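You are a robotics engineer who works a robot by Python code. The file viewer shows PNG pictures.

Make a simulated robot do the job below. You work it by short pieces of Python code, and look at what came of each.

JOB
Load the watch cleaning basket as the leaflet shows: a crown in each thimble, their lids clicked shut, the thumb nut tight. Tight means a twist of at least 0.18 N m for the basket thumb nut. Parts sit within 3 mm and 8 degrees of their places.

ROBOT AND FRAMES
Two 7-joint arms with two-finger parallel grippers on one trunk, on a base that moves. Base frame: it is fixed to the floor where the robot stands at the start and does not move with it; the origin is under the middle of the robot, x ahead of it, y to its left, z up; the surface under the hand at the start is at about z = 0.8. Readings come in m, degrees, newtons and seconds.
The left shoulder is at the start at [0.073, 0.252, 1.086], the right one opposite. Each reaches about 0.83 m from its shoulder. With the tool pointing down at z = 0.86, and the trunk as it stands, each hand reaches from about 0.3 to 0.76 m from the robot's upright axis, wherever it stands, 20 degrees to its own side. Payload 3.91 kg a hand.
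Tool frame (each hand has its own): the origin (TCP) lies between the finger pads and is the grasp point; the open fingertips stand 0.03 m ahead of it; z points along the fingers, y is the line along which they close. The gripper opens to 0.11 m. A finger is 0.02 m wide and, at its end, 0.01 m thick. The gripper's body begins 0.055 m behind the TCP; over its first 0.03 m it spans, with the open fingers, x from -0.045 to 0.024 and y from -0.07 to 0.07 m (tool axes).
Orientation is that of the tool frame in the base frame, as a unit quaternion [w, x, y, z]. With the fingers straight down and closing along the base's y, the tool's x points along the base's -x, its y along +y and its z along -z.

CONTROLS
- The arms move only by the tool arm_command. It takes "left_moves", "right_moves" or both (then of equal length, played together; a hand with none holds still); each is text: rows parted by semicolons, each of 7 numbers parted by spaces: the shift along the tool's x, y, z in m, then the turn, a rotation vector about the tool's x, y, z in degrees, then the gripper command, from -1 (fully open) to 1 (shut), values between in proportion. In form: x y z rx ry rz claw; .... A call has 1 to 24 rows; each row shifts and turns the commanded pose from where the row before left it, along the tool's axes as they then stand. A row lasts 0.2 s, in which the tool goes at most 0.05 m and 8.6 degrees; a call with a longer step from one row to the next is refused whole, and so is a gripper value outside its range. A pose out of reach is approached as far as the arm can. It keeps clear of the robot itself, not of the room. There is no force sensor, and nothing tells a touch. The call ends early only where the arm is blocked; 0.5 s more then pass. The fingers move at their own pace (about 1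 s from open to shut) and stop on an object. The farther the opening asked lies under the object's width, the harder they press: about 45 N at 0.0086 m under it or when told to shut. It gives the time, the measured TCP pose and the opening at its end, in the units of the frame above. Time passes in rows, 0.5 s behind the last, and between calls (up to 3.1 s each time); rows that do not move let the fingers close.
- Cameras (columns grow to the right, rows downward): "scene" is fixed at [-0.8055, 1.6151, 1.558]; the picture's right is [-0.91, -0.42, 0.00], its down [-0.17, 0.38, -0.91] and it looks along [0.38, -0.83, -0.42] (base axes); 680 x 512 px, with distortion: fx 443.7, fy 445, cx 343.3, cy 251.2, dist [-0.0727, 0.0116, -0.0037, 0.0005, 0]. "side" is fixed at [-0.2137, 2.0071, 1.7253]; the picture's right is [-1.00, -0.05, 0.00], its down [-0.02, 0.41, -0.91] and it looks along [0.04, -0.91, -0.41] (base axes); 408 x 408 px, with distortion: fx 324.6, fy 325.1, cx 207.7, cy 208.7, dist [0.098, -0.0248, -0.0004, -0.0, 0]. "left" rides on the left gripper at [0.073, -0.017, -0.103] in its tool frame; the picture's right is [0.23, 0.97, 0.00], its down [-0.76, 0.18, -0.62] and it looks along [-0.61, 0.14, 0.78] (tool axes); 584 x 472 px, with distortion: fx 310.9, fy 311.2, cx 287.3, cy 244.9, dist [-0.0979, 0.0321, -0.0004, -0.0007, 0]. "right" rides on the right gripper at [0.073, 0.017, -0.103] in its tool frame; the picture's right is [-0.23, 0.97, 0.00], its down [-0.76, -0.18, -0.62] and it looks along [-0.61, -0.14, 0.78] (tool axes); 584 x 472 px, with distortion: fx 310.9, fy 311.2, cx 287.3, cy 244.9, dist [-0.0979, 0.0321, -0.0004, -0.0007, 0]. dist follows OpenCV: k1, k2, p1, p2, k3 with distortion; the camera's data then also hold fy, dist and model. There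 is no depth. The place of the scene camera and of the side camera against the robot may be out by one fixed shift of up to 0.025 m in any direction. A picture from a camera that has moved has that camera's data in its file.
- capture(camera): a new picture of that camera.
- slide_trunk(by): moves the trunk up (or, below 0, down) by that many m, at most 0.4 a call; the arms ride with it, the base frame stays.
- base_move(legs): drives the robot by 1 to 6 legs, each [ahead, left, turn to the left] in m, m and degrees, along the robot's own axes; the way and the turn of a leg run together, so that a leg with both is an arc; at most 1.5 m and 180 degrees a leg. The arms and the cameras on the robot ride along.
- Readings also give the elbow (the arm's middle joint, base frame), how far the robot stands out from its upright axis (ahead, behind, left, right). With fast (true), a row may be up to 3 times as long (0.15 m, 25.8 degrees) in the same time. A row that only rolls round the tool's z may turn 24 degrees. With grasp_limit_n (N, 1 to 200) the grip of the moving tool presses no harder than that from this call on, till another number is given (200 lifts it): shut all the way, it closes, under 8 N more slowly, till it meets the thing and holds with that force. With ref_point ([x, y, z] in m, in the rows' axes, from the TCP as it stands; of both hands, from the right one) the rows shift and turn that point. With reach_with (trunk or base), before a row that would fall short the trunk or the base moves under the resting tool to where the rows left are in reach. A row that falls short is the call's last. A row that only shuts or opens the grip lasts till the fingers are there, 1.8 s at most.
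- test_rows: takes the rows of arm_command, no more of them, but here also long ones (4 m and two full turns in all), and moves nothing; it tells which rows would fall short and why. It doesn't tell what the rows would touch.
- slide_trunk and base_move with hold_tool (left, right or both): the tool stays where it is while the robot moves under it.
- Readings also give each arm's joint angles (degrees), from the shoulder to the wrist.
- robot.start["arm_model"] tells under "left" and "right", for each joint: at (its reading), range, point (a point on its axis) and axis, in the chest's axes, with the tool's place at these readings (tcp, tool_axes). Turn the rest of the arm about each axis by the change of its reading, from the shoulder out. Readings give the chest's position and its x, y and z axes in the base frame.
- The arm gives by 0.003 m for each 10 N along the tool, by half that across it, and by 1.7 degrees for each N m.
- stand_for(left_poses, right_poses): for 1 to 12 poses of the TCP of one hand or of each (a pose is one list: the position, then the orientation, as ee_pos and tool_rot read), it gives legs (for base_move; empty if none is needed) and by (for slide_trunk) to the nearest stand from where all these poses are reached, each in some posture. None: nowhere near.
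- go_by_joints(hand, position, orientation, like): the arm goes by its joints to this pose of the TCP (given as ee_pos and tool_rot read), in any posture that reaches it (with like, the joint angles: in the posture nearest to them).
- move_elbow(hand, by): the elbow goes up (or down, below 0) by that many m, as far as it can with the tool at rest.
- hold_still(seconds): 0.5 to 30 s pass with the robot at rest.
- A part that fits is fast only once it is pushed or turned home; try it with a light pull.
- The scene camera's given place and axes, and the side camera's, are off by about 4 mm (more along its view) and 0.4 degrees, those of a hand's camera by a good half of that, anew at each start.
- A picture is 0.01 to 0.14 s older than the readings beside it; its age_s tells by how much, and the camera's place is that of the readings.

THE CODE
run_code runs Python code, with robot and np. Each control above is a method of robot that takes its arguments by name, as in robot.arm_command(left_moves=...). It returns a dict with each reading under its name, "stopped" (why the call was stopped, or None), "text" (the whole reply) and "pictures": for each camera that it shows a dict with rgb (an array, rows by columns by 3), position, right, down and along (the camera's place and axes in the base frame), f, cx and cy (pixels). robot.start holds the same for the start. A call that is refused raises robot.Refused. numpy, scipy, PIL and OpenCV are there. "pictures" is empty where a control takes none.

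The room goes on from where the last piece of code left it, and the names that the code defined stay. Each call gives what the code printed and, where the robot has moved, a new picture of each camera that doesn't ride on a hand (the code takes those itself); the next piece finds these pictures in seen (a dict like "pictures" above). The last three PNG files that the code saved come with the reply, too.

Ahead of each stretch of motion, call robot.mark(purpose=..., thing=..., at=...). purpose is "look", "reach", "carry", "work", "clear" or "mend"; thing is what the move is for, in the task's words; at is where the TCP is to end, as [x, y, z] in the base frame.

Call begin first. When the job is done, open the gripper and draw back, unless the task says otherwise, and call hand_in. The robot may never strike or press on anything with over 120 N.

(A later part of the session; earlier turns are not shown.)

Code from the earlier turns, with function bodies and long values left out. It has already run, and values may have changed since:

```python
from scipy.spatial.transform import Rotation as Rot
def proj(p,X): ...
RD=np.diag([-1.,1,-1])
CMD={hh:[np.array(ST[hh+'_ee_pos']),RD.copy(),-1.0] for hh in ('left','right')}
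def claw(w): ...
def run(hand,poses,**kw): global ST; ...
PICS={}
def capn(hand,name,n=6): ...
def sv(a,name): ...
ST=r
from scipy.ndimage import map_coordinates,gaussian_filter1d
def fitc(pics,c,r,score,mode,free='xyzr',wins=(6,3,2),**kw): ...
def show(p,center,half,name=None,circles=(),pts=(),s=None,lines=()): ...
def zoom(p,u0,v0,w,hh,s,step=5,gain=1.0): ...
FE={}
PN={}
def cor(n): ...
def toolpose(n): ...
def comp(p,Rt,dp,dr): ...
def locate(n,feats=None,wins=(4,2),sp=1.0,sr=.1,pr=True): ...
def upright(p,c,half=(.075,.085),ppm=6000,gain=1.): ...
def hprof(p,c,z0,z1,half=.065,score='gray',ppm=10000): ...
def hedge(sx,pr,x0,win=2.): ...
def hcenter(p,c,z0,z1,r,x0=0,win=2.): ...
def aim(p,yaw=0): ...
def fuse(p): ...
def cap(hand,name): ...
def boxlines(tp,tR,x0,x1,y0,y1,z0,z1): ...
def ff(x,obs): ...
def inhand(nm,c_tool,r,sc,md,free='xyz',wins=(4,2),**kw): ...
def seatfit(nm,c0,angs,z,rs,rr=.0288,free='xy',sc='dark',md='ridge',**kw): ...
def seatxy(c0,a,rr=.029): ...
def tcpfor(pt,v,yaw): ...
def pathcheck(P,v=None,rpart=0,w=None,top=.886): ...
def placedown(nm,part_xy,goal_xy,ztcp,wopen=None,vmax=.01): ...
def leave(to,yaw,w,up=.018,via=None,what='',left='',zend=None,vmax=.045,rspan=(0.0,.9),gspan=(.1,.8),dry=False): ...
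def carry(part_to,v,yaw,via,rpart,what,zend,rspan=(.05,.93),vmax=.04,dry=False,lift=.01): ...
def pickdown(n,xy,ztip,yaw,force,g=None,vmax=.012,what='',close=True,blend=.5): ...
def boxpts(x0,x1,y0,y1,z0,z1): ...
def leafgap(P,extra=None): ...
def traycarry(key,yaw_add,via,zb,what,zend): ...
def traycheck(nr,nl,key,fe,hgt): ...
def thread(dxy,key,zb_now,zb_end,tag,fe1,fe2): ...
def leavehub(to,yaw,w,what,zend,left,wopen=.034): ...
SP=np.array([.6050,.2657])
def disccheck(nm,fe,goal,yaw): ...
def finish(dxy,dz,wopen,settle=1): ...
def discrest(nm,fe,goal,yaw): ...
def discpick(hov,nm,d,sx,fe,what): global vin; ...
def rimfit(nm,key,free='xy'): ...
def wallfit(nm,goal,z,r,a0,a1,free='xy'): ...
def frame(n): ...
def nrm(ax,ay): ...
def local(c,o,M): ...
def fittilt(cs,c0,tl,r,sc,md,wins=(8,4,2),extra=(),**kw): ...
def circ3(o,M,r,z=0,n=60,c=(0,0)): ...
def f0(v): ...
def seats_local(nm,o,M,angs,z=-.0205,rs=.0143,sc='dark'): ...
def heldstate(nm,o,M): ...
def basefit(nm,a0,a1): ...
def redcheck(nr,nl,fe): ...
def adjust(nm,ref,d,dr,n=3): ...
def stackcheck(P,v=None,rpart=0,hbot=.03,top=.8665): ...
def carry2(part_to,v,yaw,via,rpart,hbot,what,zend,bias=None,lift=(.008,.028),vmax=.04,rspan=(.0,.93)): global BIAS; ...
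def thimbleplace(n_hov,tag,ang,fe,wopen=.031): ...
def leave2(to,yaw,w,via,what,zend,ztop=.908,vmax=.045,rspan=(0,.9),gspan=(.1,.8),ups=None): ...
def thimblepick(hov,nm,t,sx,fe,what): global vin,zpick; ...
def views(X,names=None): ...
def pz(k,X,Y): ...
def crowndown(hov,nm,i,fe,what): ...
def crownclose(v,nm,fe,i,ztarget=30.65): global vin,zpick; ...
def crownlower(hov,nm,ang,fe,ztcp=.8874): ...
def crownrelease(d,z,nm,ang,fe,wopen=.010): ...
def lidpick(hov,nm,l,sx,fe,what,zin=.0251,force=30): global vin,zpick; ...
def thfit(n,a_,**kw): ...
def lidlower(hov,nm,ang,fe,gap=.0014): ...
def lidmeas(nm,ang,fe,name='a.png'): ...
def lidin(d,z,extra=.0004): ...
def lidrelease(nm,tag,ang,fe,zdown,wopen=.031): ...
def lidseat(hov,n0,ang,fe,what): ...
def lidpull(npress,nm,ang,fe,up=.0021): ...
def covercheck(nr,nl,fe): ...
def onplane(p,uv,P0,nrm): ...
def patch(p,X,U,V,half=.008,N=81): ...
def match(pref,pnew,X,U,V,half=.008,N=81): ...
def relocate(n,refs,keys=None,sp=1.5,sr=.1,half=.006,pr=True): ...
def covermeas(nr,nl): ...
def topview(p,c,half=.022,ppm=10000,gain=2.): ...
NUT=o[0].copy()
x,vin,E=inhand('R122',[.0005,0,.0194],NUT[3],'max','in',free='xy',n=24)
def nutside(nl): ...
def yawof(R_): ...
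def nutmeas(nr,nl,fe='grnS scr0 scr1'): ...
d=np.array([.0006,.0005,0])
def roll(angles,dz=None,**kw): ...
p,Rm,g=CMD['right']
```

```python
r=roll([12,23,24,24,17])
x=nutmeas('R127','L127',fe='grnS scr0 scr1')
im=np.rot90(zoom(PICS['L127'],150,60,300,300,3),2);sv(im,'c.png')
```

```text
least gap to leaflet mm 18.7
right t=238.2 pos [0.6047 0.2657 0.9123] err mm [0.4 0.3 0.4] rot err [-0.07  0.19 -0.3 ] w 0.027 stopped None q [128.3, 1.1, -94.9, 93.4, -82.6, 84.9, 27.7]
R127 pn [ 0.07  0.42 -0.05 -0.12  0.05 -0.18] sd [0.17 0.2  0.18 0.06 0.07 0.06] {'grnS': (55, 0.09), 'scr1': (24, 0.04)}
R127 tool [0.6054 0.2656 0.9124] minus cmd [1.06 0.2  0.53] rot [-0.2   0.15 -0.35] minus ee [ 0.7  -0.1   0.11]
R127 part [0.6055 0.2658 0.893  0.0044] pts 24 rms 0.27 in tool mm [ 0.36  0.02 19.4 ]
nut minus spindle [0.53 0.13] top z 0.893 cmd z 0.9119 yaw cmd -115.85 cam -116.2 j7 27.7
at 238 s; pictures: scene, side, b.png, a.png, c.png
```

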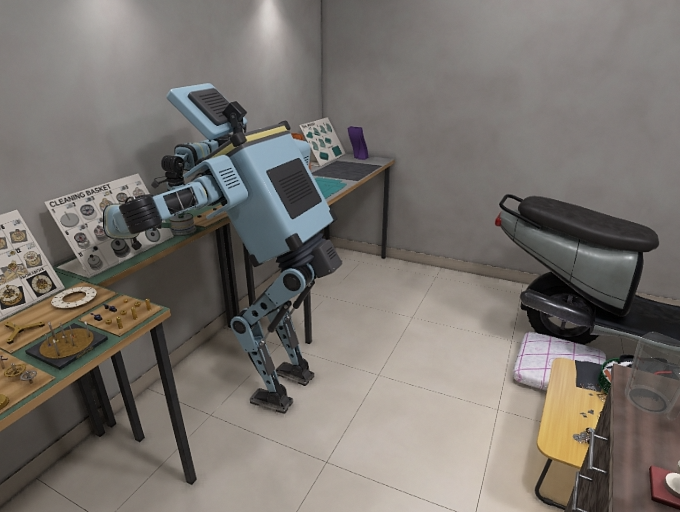

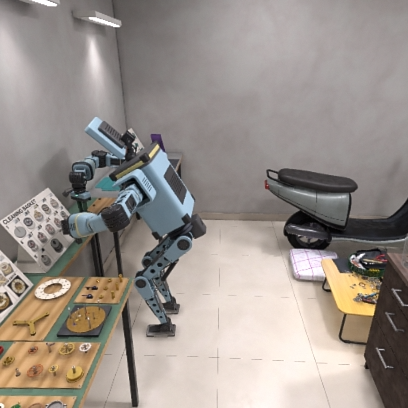

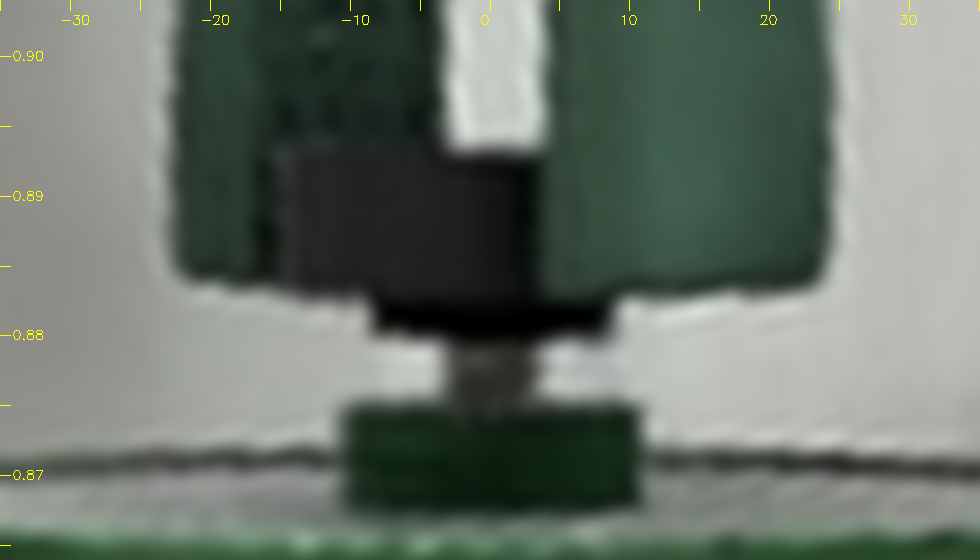

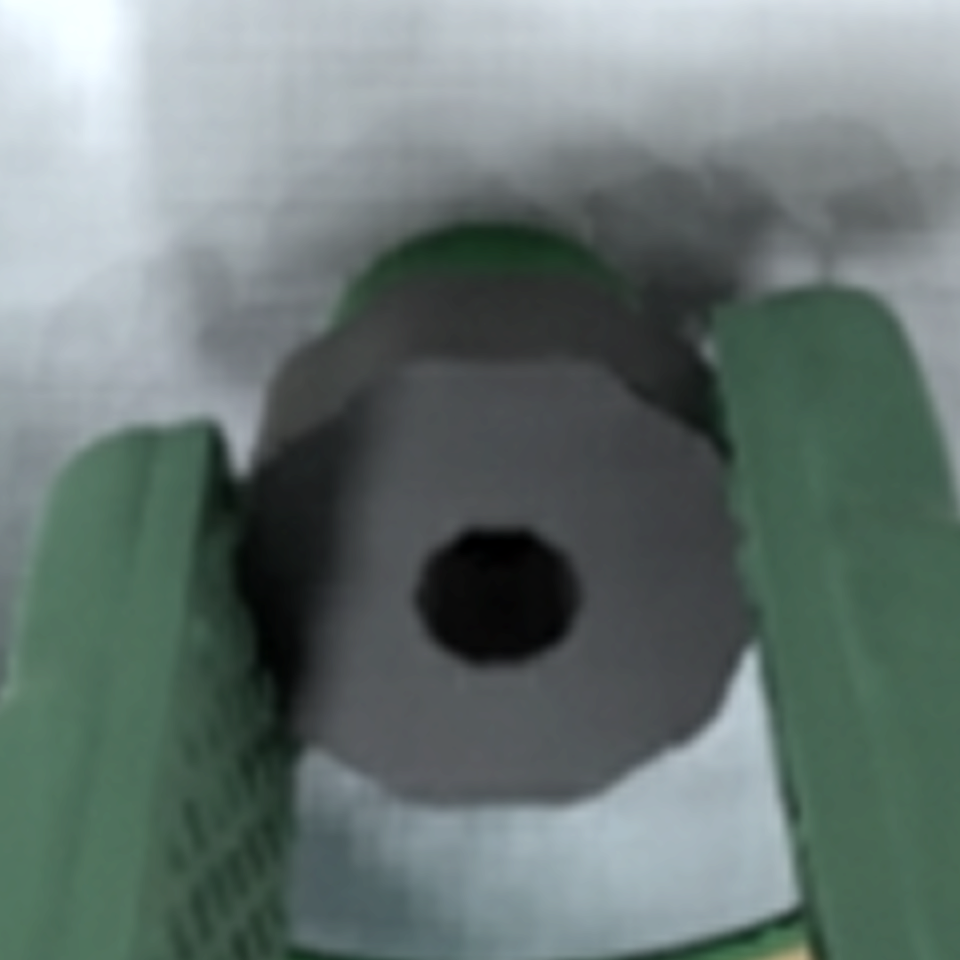

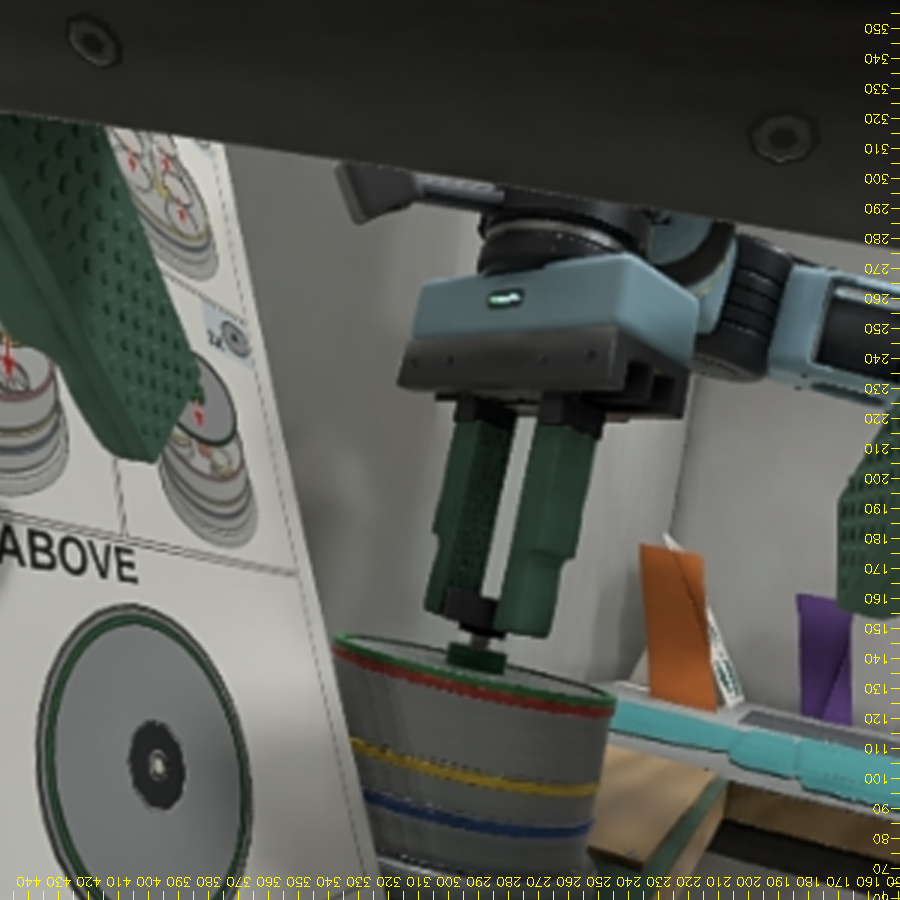

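```python
def bottomz(nl):
    cl=cor(nl);c_=np.array([SP[0],SP[1],0.]);d=c_-cl['position'];d[2]=0;d/=np.linalg.norm(d);e_=np.array([d[1],-d[0],0])
    zz=np.arange(.870,.890,.00005);prof=0
    for s_ in(-6.6,-6.1,-5.6,-5.1,5.4,5.9,6.4,6.9):
        uv=proj(cl,c_+e_*s_/1000+zz[:,None]*[0,0,1]);prof=prof+map_coordinates(np.asarray(cl['rgb'],float).mean(2),[uv[:,1],uv[:,0]],order=3)/8
    g_=gaussian_filter1d(prof,6,order=1);i1=np.argmax(g_*(zz<.878));i2=np.argmin(g_*(zz>zz[i1]));return round(zz[i1],5),round(zz[i2],5),round((zz[i2]-zz[i1])*1000,2),round(float(prof.max()))
for n in('L124','L125','L126','L127'): print(n,bottomz(n))
r=roll([14,24,24,24,24,17,7])
x=nutmeas('R128','L128',fe='grnS scr0 scr1');print(bottomz('L128'),r["right joints allow a turn about the tool's z of"])
```

```text
L124 (np.float64(0.8752), np.float64(0.8837), np.float64(8.5), 151)
L125 (np.float64(0.8752), np.float64(0.8818), np.float64(6.6), 151)
L126 (np.float64(0.8753), np.float64(0.88015), np.float64(4.85), 143)
L127 (np.float64(0.8753), np.float64(0.87975), np.float64(4.45), 139)
least gap to leaflet mm 15.4
right t=240.0 pos [0.6047 0.265  0.9121] err mm [ 0.4 -0.4  0.2] rot err [ 0.05 -0.   -0.2 ] w 0.027 stopped None q [132.9, 0.4, -100.4, 93.4, -78.1, 79.2, 160.7]
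R128 pn [-0.02  0.42 -0.58  0.16  0.03 -0.19] sd [0.26 0.16 0.13 0.06 0.07 0.05] {'grnS': (54, 0.12), 'scr0': (16, 0.12)}
R128 tool [0.6054 0.2656 0.9119] minus cmd [ 1.01  0.24 -0.  ] rot [ 0.2   0.11 -0.22] minus ee [ 0.66  0.63 -0.22]
R128 part [0.6056 0.2654 0.8925 0.0044] pts 23 rms 0.15 in tool mm [ 0.37 -0.13 19.4 ]
nut minus spindle [ 0.57 -0.32] top z 0.8925 cmd z 0.9119 yaw cmd 110.15 cam 109.93 j7 160.7
(np.float64(0.87525), np.float64(0.8793), np.float64(4.05), 144) [10.0, -330.0]
at 240 s; pictures: scene, side, b.png, a.png
```

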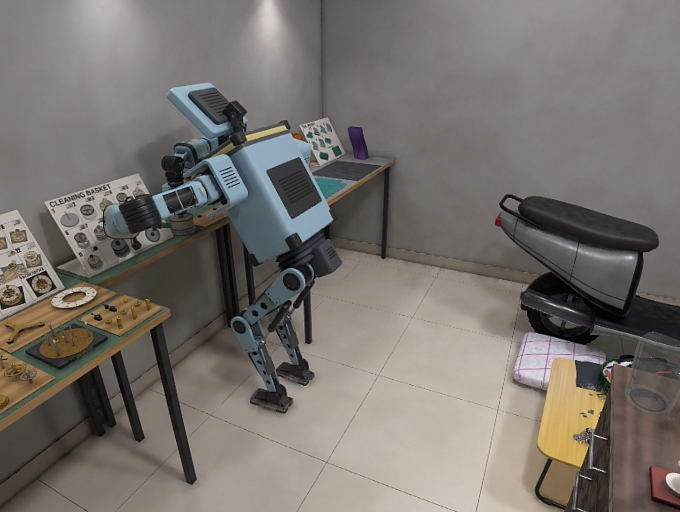

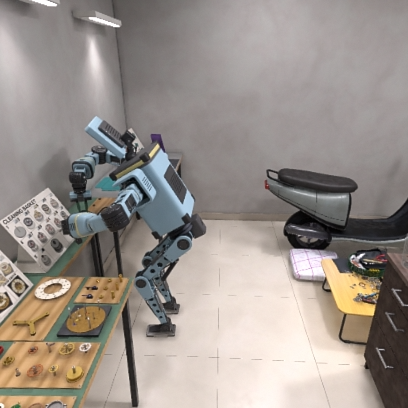

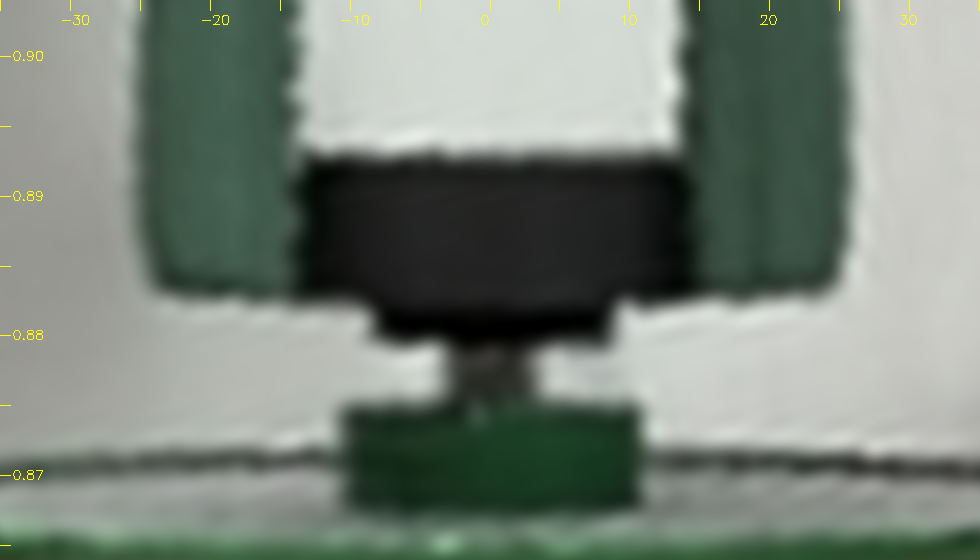

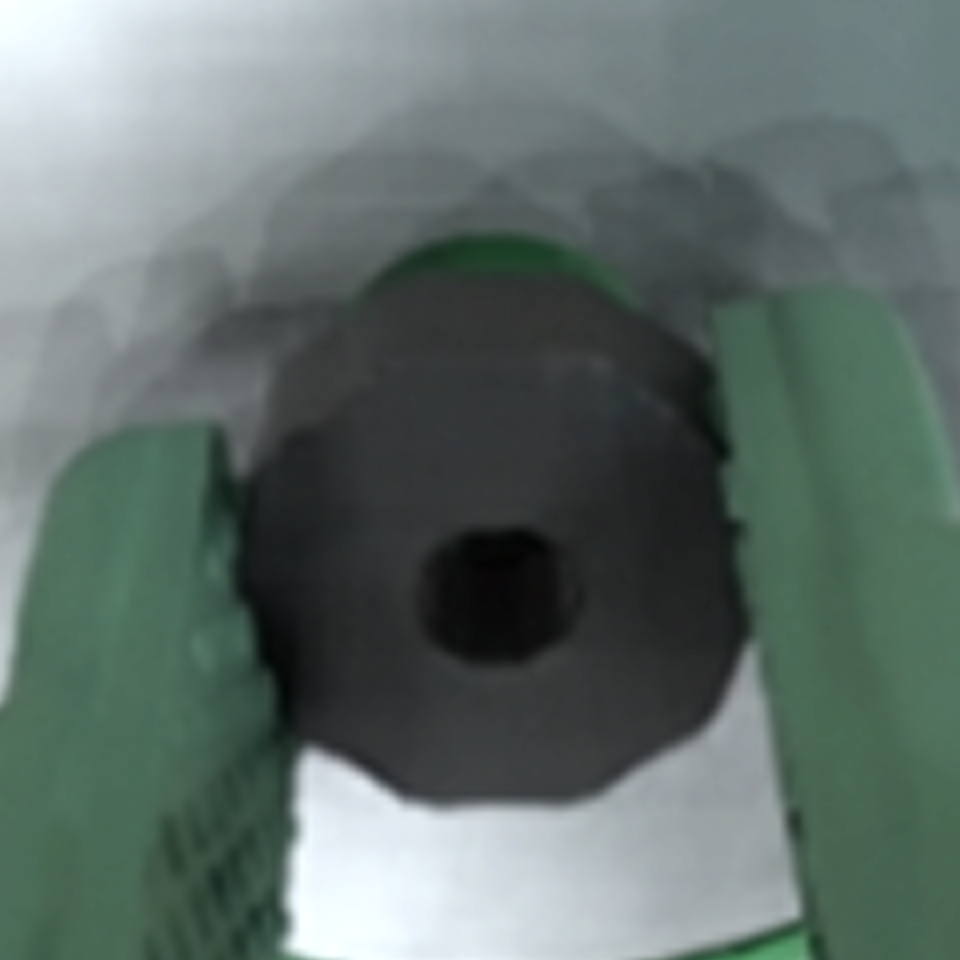

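```python
RZ=lambda a:Rot.from_rotvec([0,0,a],degrees=True).as_matrix()
def steps(total,first=8.,last=8.):
    mid=total-first-last;n=int(np.ceil((mid-32)/23.9));w=(mid-32)/n
    return [first,16]+[w]*n+[16,last]
def regrip(back=324,force=14,dxy=(0,0),dz=0):
    p,Rm,g=CMD['right'];go=claw(.036);P=[(p,Rm,go)];a=0;S=steps(back);p1=p+np.r_[dxy,dz]/1000
    for i,da in enumerate(S):
        a-=da;P.append((p1 if i==len(S)-1 else p,Rm@RZ(a),go))
    P+=[(p1,P[-1][1],go),(p1,P[-1][1],1.0)]
    assert leafgap(P)>.005
    return run('right',P,grasp_limit_n=force)
def stroke(total=324,pitch=.00125,pre=0.):
    p,Rm,g=CMD['right'];S=steps(total);dz=pitch*total/360;P=[];a=0
    for i,da in enumerate(S):
        a+=da;P.append((p+[0,0,-pre-(dz if i==len(S)-1 else dz/2)],Rm@RZ(a),g))
    assert leafgap(P)>.005
    return run('right',P)
robot.mark(purpose='work',thing='thumb nut',at=[.605,.266,.907])
r=regrip(dxy=(-.4,0),dz=.3)
assert abs(r['right_width']-.0275)<.0012
r=stroke()
x=nutmeas('R129','L129');print(bottomz('L129'))
```

```text
least gap to leaflet mm 16.2
right t=245.0 pos [0.6049 0.2655 0.912 ] err mm [ 1.   0.1 -0.2] rot err [-0.04 -0.07  0.  ] w 0.0284 stopped None q [123.0, 1.3, -89.8, 93.5, -87.7, 90.1, -161.9]
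least gap to leaflet mm 16.6
right t=248.7 pos [0.6058 0.2659 0.9117] err mm [1.9 0.5 0.6] rot err [ 0.18  0.19 -0.45] w 0.0273 stopped None q [132.9, 0.5, -100.6, 93.5, -78.0, 79.0, 160.9]
R129 pn [-0.67 -0.28 -0.93  0.17 -0.03 -0.07] sd [0.26 0.17 0.14 0.06 0.07 0.05] {'grnS': (54, 0.1), 'scr0': (16, 0.15)}
R129 tool [0.6056 0.2656 0.9106] minus cmd [ 1.64  0.23 -0.46] rot [ 0.17  0.24 -0.56] minus ee [-0.21 -0.27 -1.1 ]
R129 part [0.6057 0.2656 0.8912 0.0044] pts 24 rms 0.35 in tool mm [ 0.13 -0.17 19.4 ]
nut minus spindle [ 0.71 -0.1 ] top z 0.8912 cmd z 0.9111 yaw cmd 110.15 cam 109.59 j7 160.9
(np.float64(0.8755), np.float64(0.87805), np.float64(2.55), 136)
at 249 s; pictures: scene, side, b.png, a.png
```

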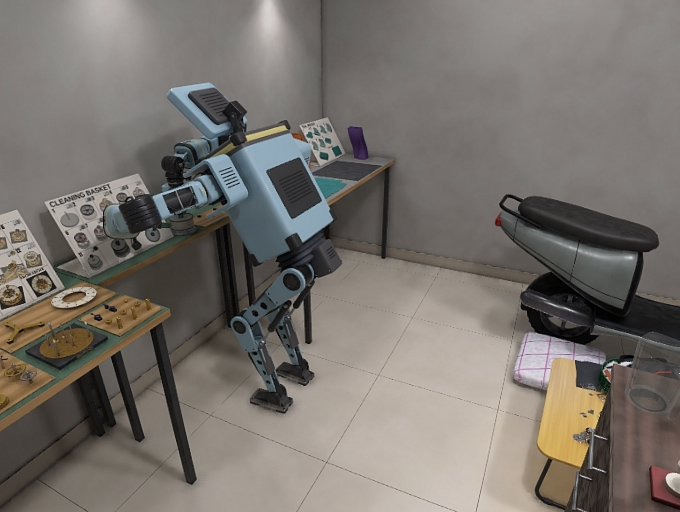

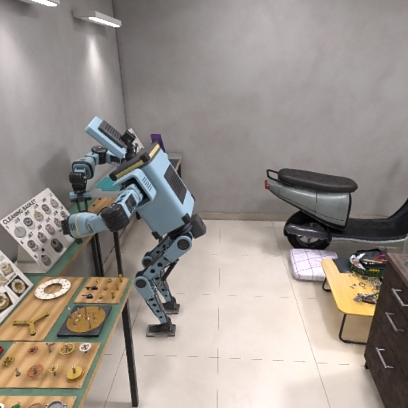

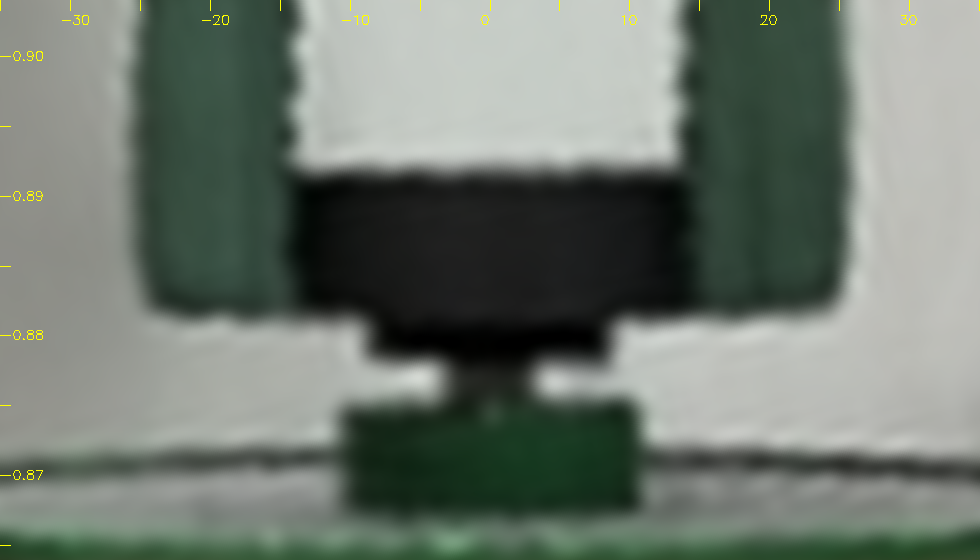

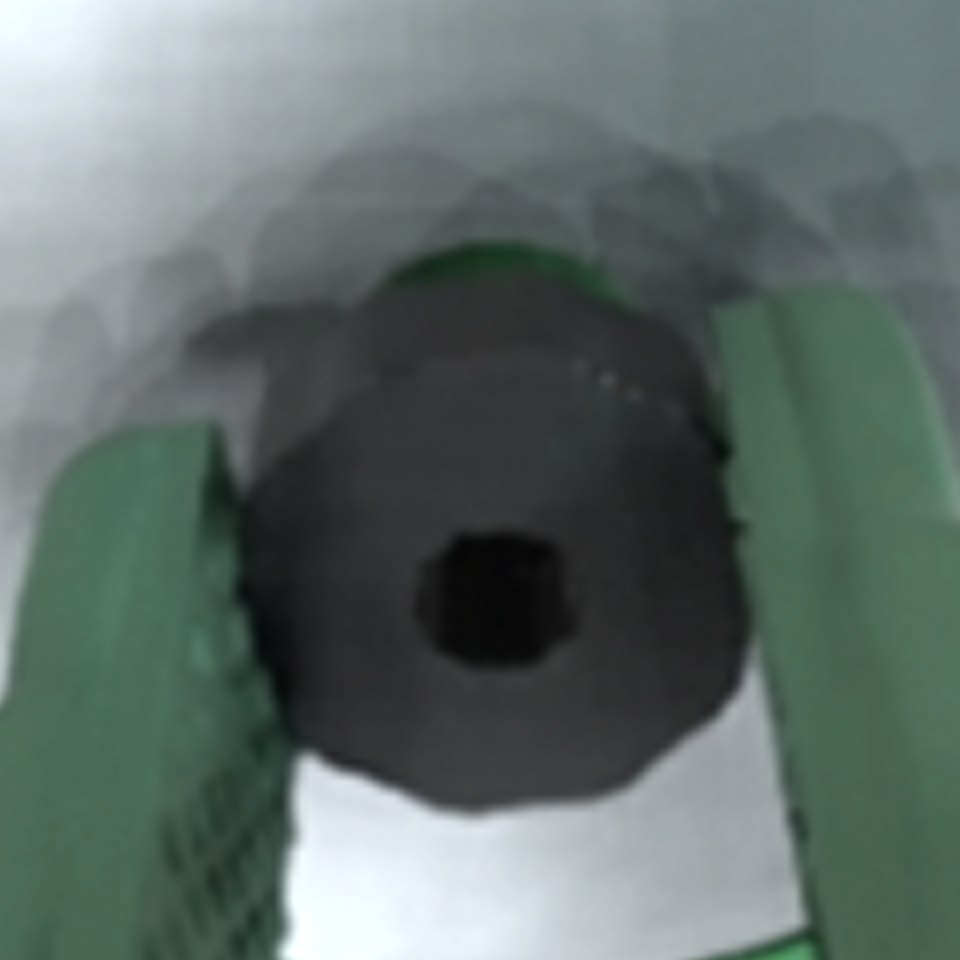

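```python
def lobes(nr):
    tp,tR=toolpose(nr);x,v_,E=inhand(nr,vin,NUT[3],'max','in',free='xy',n=24);p=cor(nr);img=np.asarray(p['rgb'],float).mean(2)
    A=np.radians(np.arange(152,215,1.5));rr=np.arange(.0125,.0175,.00005);out=[]
    for a in A:
        Q=x[:3]+(rr[:,None]*np.array([np.cos(a),np.sin(a),0]))@tR.T;uv=proj(p,Q);g_=gaussian_filter1d(map_coordinates(img,[uv[:,1],uv[:,0]],order=3),5,order=1);out.append(rr[np.argmax(g_)])
    M=np.stack([np.ones_like(A),np.cos(A),np.sin(A),np.cos(10*A),np.sin(10*A)],1);c_=np.linalg.lstsq(M,np.array(out)*1000,rcond=None)[0]
    return round(np.degrees(np.arctan2(c_[4],c_[3]))/10,1),round(np.hypot(c_[3],c_[4]),2)
print([ (n,lobes(n)) for n in('R124','R127','R128','R129')])
r=regrip(dxy=(-.4,0),dz=0)
assert abs(r['right_width']-.0278)<.0015
r=stroke(pitch=.0014)
x=nutmeas('R130','L130');print(bottomz('L130'),lobes('R130'))
```

```text
R124 part [0.6047 0.2659 0.8968 0.0044] pts 23 rms 0.43 in tool mm [ 0.46  0.05 19.4 ]
R127 part [0.6055 0.2658 0.893  0.0044] pts 24 rms 0.27 in tool mm [ 0.36  0.02 19.4 ]
R128 part [0.6056 0.2654 0.8925 0.0044] pts 23 rms 0.15 in tool mm [ 0.37 -0.13 19.4 ]
R129 part [0.6057 0.2656 0.8912 0.0044] pts 24 rms 0.35 in tool mm [ 0.13 -0.17 19.4 ]
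[('R124', (np.float64(-6.0), np.float64(0.34))), ('R127', (np.float64(-6.1), np.float64(0.34))), ('R128', (np.float64(-6.6), np.float64(0.36))), ('R129', (np.float64(-14.4), np.float64(0.32)))]
least gap to leaflet mm 16.1
right t=253.9 pos [0.6057 0.2664 0.9118] err mm [2.2 1.  0.7] rot err [ 0.03 -0.16 -0.16] w 0.0287 stopped None q [123.7, 1.4, -90.0, 93.8, -87.5, 89.9, -161.7]
least gap to leaflet mm 16.3
right t=257.5 pos [0.6045 0.2645 0.9105] err mm [ 1.  -0.9  0.7] rot err [-0.31 -0.31 -0.36] w 0.0273 stopped None q [133.6, 0.6, -100.1, 94.0, -78.2, 79.8, 161.5]
R130 pn [ 1.17  0.92  0.25 -0.19  0.13 -0.12] sd [0.29 0.21 0.17 0.07 0.08 0.06] {'grnS': (54, 0.34), 'scr0': (24, 0.13)}
R130 tool [0.6056 0.265  0.9104] minus cmd [ 2.05 -0.44  0.65] rot [-0.43 -0.16 -0.45] minus ee [ 1.09  0.45 -0.05]
R130 part [0.6053 0.2655 0.8911 0.0044] pts 22 rms 0.53 in tool mm [-0.78  0.11 19.39]
nut minus spindle [ 0.28 -0.22] top z 0.8911 cmd z 0.9098 yaw cmd 110.15 cam 109.7 j7 161.5
R130 part [0.6053 0.2655 0.8911 0.0044] pts 22 rms 0.53 in tool mm [-0.78  0.11 19.39]
(np.float64(0.87515), np.float64(0.8771), np.float64(1.95), 110) (np.float64(14.0), np.float64(0.35))
at 257 s; pictures: scene, side, b.png, a.png
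```

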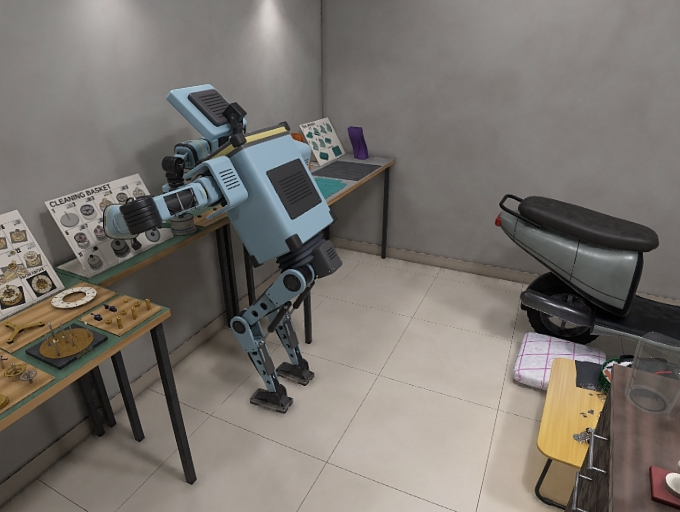

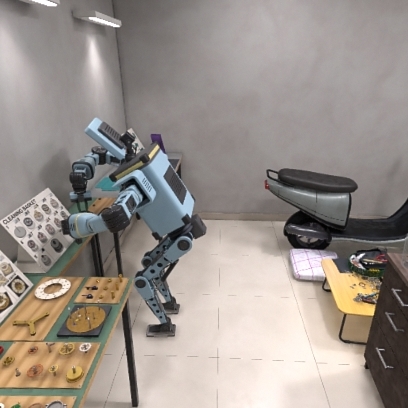

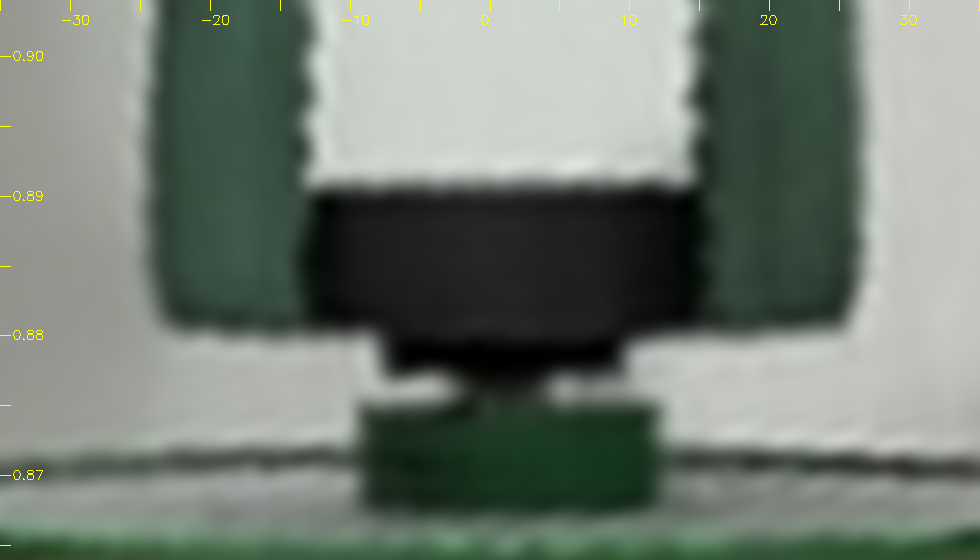

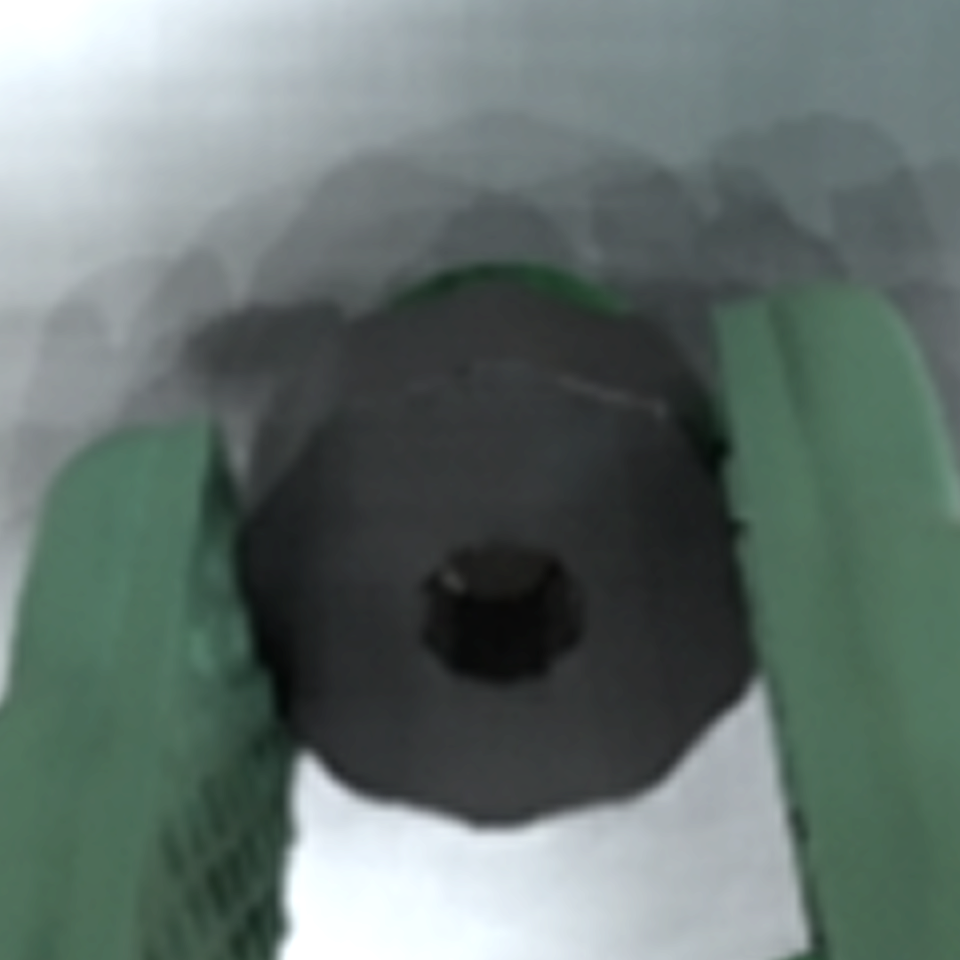

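```python
sv(np.hstack([np.asarray(PICS[n]['rgb'])[:340] for n in('R129','R130')]).repeat(1,0),'a.png')
for n in('L123','L126','L128','L129','L130'):
    cl=cor(n);print(n,'hub',hcenter(cl,SP,.869,.8735,10.8,x0=.5,win=2.5)[:2],'cover',hcenter(cl,SP,.8668,.8682,52.,x0=0,win=3)[:2],'base R',hedge(*hprof(cl,SP,.803,.808,half=.07)[:2],57,3),'wall R',hedge(*hprof(cl,SP,.848,.858,half=.07)[:2],52,3))
ims=[upright(cor(n),[SP[0],SP[1],.84],(.07,.055),5500,gain=1.3)[0] for n in('L128','L130')];sv(np.hstack(ims),'b.png')
for n in('R128','R129','R130'):
    locate(n,'scr0',pr=False);f=FE['grnS'];o=fitc([cor(n)],f['x'][:3],f['x'][3],f['sc'],f['md'],free='xyz',wins=(5,3,2));print(n,PN[n].round(2),'cover',o[0],round(o[2],2))
```

```text
L123 hub (np.float64(0.15), np.float64(10.65)) cover (np.float64(-1.15), np.float64(53.75)) base R (np.float64(56.7), np.float32(3.16)) wall R (np.float64(51.50000000000001), np.float32(6.13))
L126 hub (np.float64(0.15), np.float64(10.75)) cover (np.float64(-1.1), np.float64(53.7)) base R (np.float64(56.7), np.float32(2.87)) wall R (np.float64(51.599999999999994), np.float32(6.07))
L128 hub (np.float64(0.1), np.float64(10.7)) cover (np.float64(-1.2), np.float64(53.7)) base R (np.float64(56.7), np.float32(3.19)) wall R (np.float64(51.50000000000001), np.float32(5.9))
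L129 hub (np.float64(0.1), np.float64(10.7)) cover (np.float64(-1.2), np.float64(53.7)) base R (np.float64(56.49999999999999), np.float32(2.96)) wall R (np.float64(51.50000000000001), np.float32(5.57))
L130 hub (np.float64(1.4), np.float64(10.7)) cover (np.float64(-0.65), np.float64(54.25)) base R (np.float64(57.49999999999999), np.float32(3.87)) wall R (np.float64(52.50000000000001), np.float32(6.31))
R128 [-0.14  1.07 -0.42  0.04 -0.   -0.01] cover [0.605  0.2663 0.8668 0.0492] 0.17
R129 [-0.38  0.4  -0.45  0.02  0.   -0.01] cover [0.6054 0.2662 0.867  0.0492] 0.22
R130 [ 0.27  0.28 -0.44  0.01 -0.02 -0.  ] cover [0.6043 0.2654 0.8674 0.0492] 0.18
at 257 s; pictures: a.png, b.png
```

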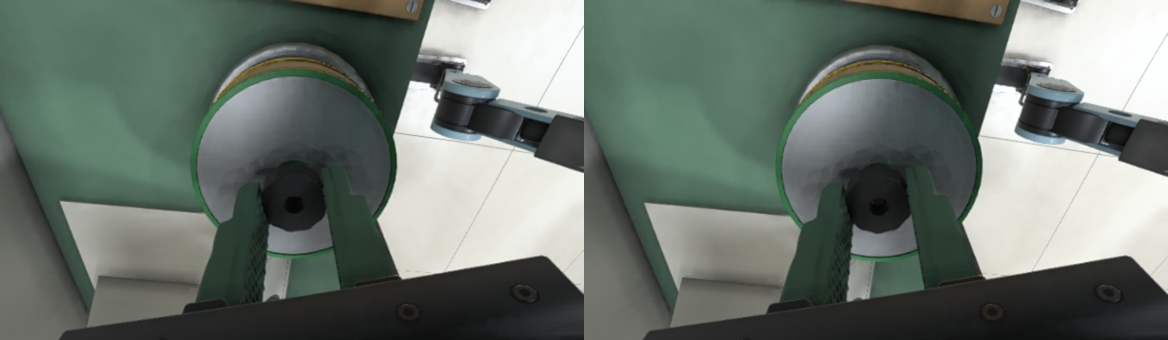

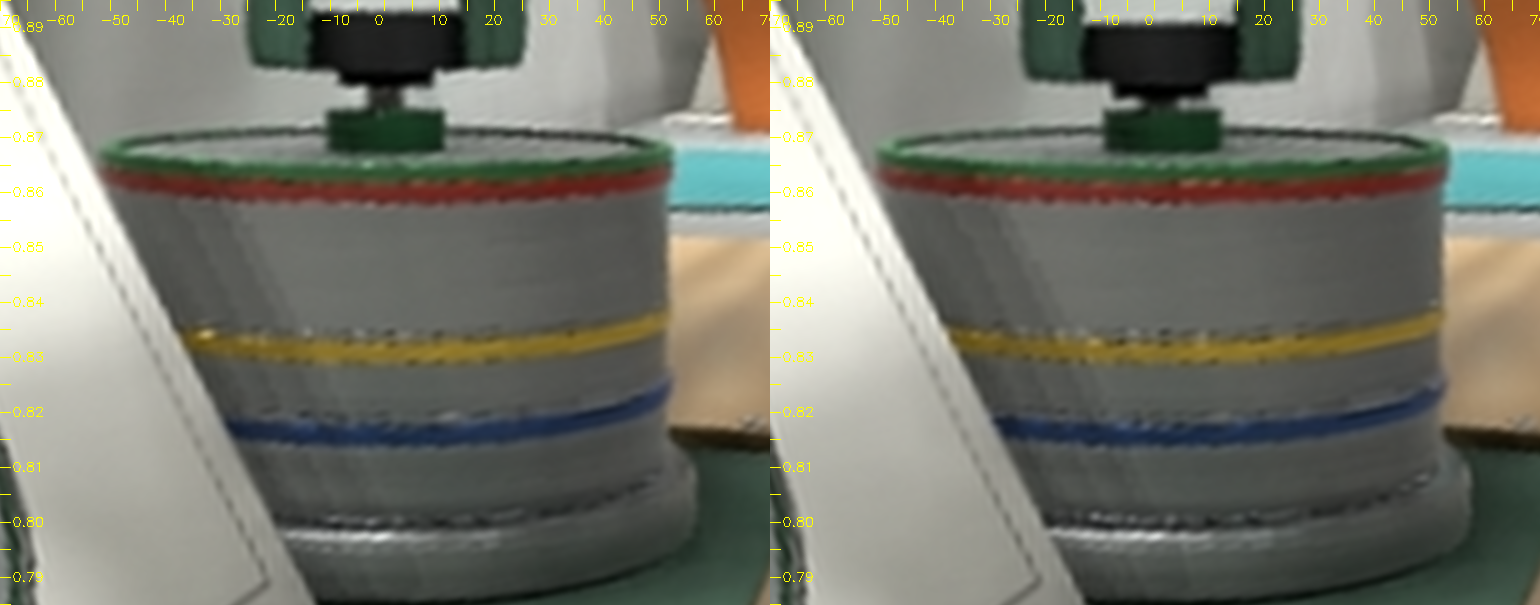

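```python
SP=np.array([.6040,.2650]);FE['grnS']['x'][:2]=[.6043,.2653]
def topz(nl):
    cl=cor(nl);c_=np.array([SP[0],SP[1],0.]);d=c_-cl['position'];d[2]=0;d/=np.linalg.norm(d);e_=np.array([d[1],-d[0],0])
    zz=np.arange(.884,.899,.00005);prof=0
    for s_ in(-3,-2,-1,0,1,2,3,4):
        uv=proj(cl,c_+e_*s_/1000+zz[:,None]*[0,0,1]);prof=prof+map_coordinates(np.asarray(cl['rgb'],float).mean(2),[uv[:,1],uv[:,0]],order=3)/8
    return round(zz[np.argmax(gaussian_filter1d(prof,8,order=1))],5)
print([(n,topz(n)) for n in('L124','L128','L129','L130')])
def windback(back=324):
    p,Rm,g=CMD['right'];go=claw(.036);P=[(p,Rm,go)];a=0
    for da in steps(back): a-=da;P.append((p,Rm@RZ(a),go))
    assert leafgap(P)>.005
    return run('right',P)
def nutintool(nr,nl,ztop,fe='grnS scr0 scr1'):
    capn('right',nr,5);capn('left',nl,5);locate(nr,fe);tp,tR=toolpose(nr)
    x,v_,E=inhand(nr,[0,0,tp[2]-ztop],NUT[3],'max','in',free='xy',n=24,wins=(6,3,2));print('side top z',topz(nl));return x,v_,tp
r=windback()
x,v_,tp=nutintool('R131','L131',topz('L130')-.0003)
a=show(cor('R131'),(292,190),60,None,s=8,circles=[x]);sv(a*1.8,'a.png');sv(nutside('L131'),'b.png')
```

```text
[('L124', np.float64(0.8978)), ('L128', np.float64(0.893)), ('L129', np.float64(0.89195)), ('L130', np.float64(0.8909))]
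least gap to leaflet mm 15.8
right t=261.6 pos [0.6041 0.2659 0.9109] err mm [0.6 0.5 1.1] rot err [0.23 0.14 0.16] w 0.0363 stopped None q [122.9, 1.4, -89.5, 93.7, -87.6, 90.3, -162.1]
R131 pn [ 0.42  0.69 -0.66  0.09 -0.07  0.09] sd [0.24 0.16 0.16 0.06 0.07 0.05] {'grnS': (54, 0.09), 'scr1': (24, 0.05)}
R131 tool [0.6043 0.2661 0.9102] minus cmd [0.79 0.73 0.42] rot [0.4  0.31 0.21] minus ee [ 0.23  0.23 -0.69]
R131 part [0.6044 0.2647 0.8906 0.0044] pts 20 rms 0.31 in tool mm [ 1.47 -0.61 19.6 ]
side top z 0.89095
at 262 s; pictures: scene, side, a.png, b.png
```

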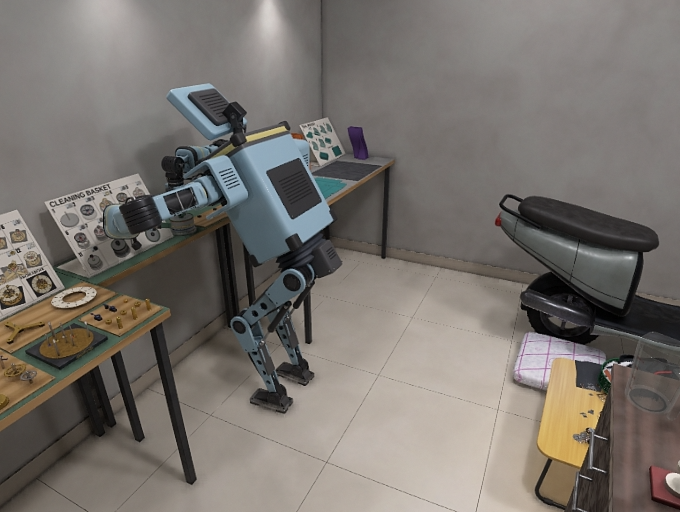

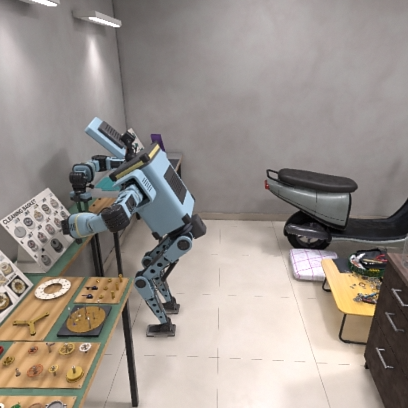

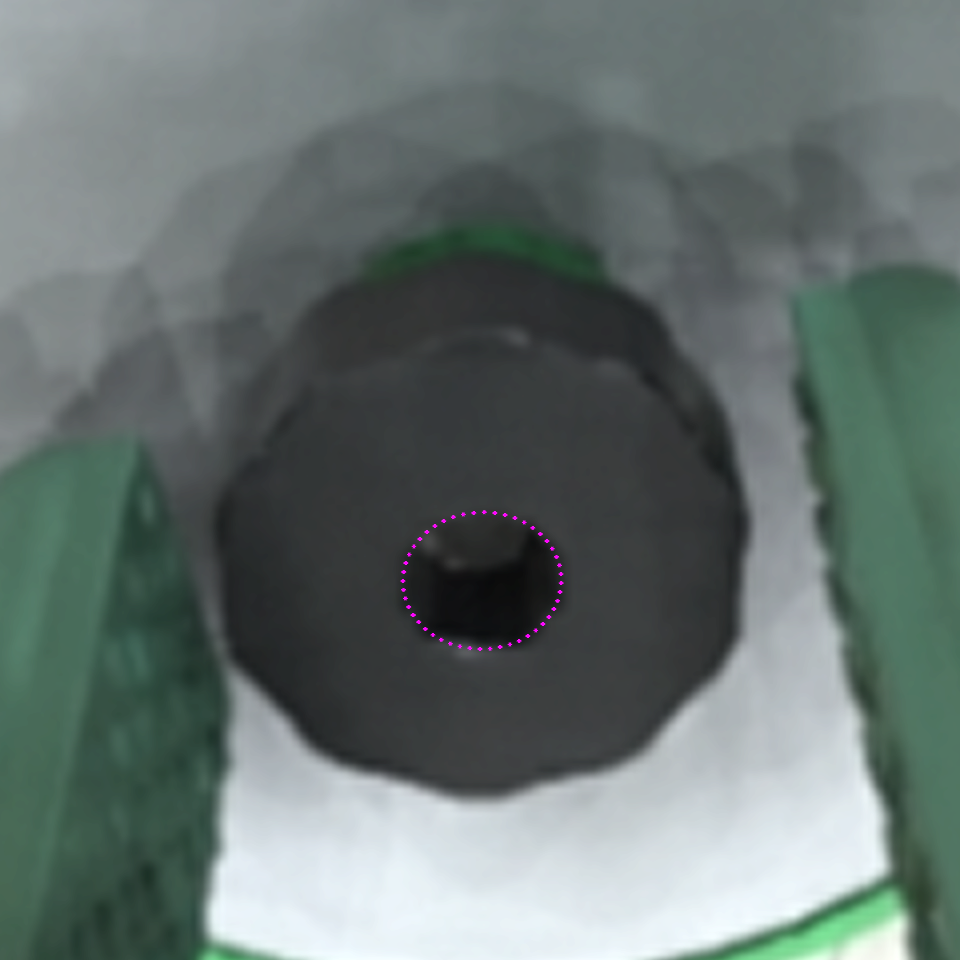

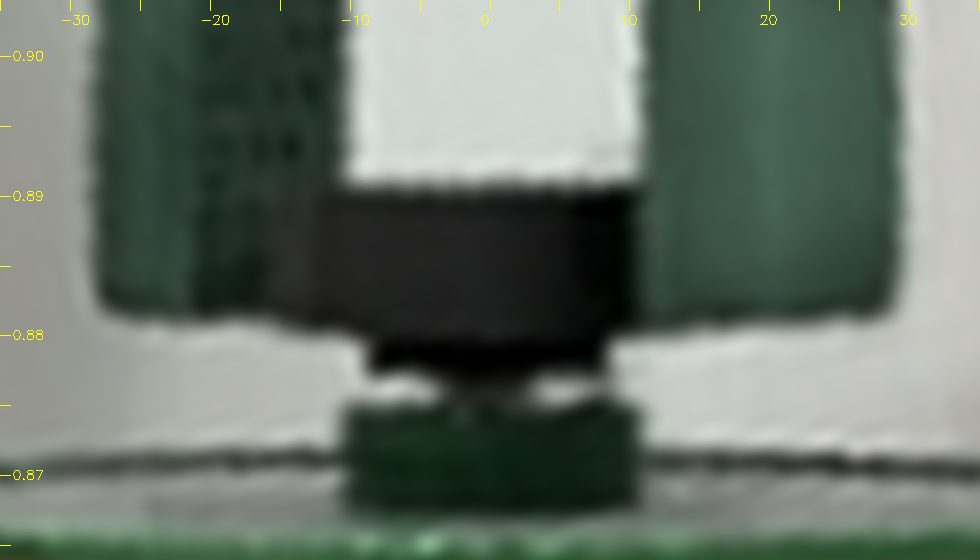

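```python
def closeon(dxy,dz=0,force=25):
    p,Rm,g=CMD['right'];p1=p+np.r_[dxy,dz]/1000
    return run('right',[(p1,Rm,g),(p1,Rm,g),(p1,Rm,1.0)],grasp_limit_n=force)
r=closeon((.1,-1.15),dz=-.3)
r=stroke(pre=.0016)
x=nutmeas('R132','L132');print(bottomz('L132'),topz('L132'),lobes('R132'),lobes('R131'),'hub',hcenter(cor('L132'),SP,.869,.8735,10.8,x0=0,win=2.5)[:2])
```

```text
right t=262.7 pos [0.6047 0.266  0.9091] err mm [ 1.1  1.8 -0.4] rot err [0.26 0.3  0.  ] w 0.0281 stopped None q [122.9, 1.6, -89.6, 93.8, -87.7, 90.2, -162.0]
least gap to leaflet mm 15.0
right t=266.3 pos [0.6047 0.2652 0.9084] err mm [1.1 1.  1.6] rot err [-0.08 -0.19 -0.2 ] w 0.0271 stopped None q [132.0, 0.8, -98.7, 94.0, -79.6, 80.9, 161.6]
R132 pn [-0.49  0.61 -0.18  0.04  0.02 -0.03] sd [0.25 0.15 0.13 0.05 0.07 0.05] {'grnS': (55, 0.09), 'scr0': (18, 0.07)}
R132 tool [0.6045 0.2655 0.9076] minus cmd [0.83 1.3  0.85] rot [ 0.01 -0.09 -0.21] minus ee [-0.22  0.34 -0.78]
R132 part [0.6046 0.2658 0.8882 0.0044] pts 17 rms 0.46 in tool mm [-0.2  -0.15 19.4 ]
nut minus spindle [0.58 0.77] top z 0.8882 cmd z 0.9068 yaw cmd 110.15 cam 109.94 j7 161.6
R132 part [0.6046 0.2658 0.8882 0.0044] pts 17 rms 0.46 in tool mm [-0.2  -0.15 19.4 ]
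R131 part [0.6044 0.2646 0.8908 0.0044] pts 20 rms 0.32 in tool mm [ 1.59 -0.59 19.39]
(np.float64(0.8747), np.float64(0.8764), np.float64(1.7), 98) 0.8899 (np.float64(4.2), np.float64(0.28)) (np.float64(13.5), np.float64(0.34)) hub (np.float64(0.2), np.float64(10.7))
at 266 s; pictures: scene, side, b.png, a.png
```

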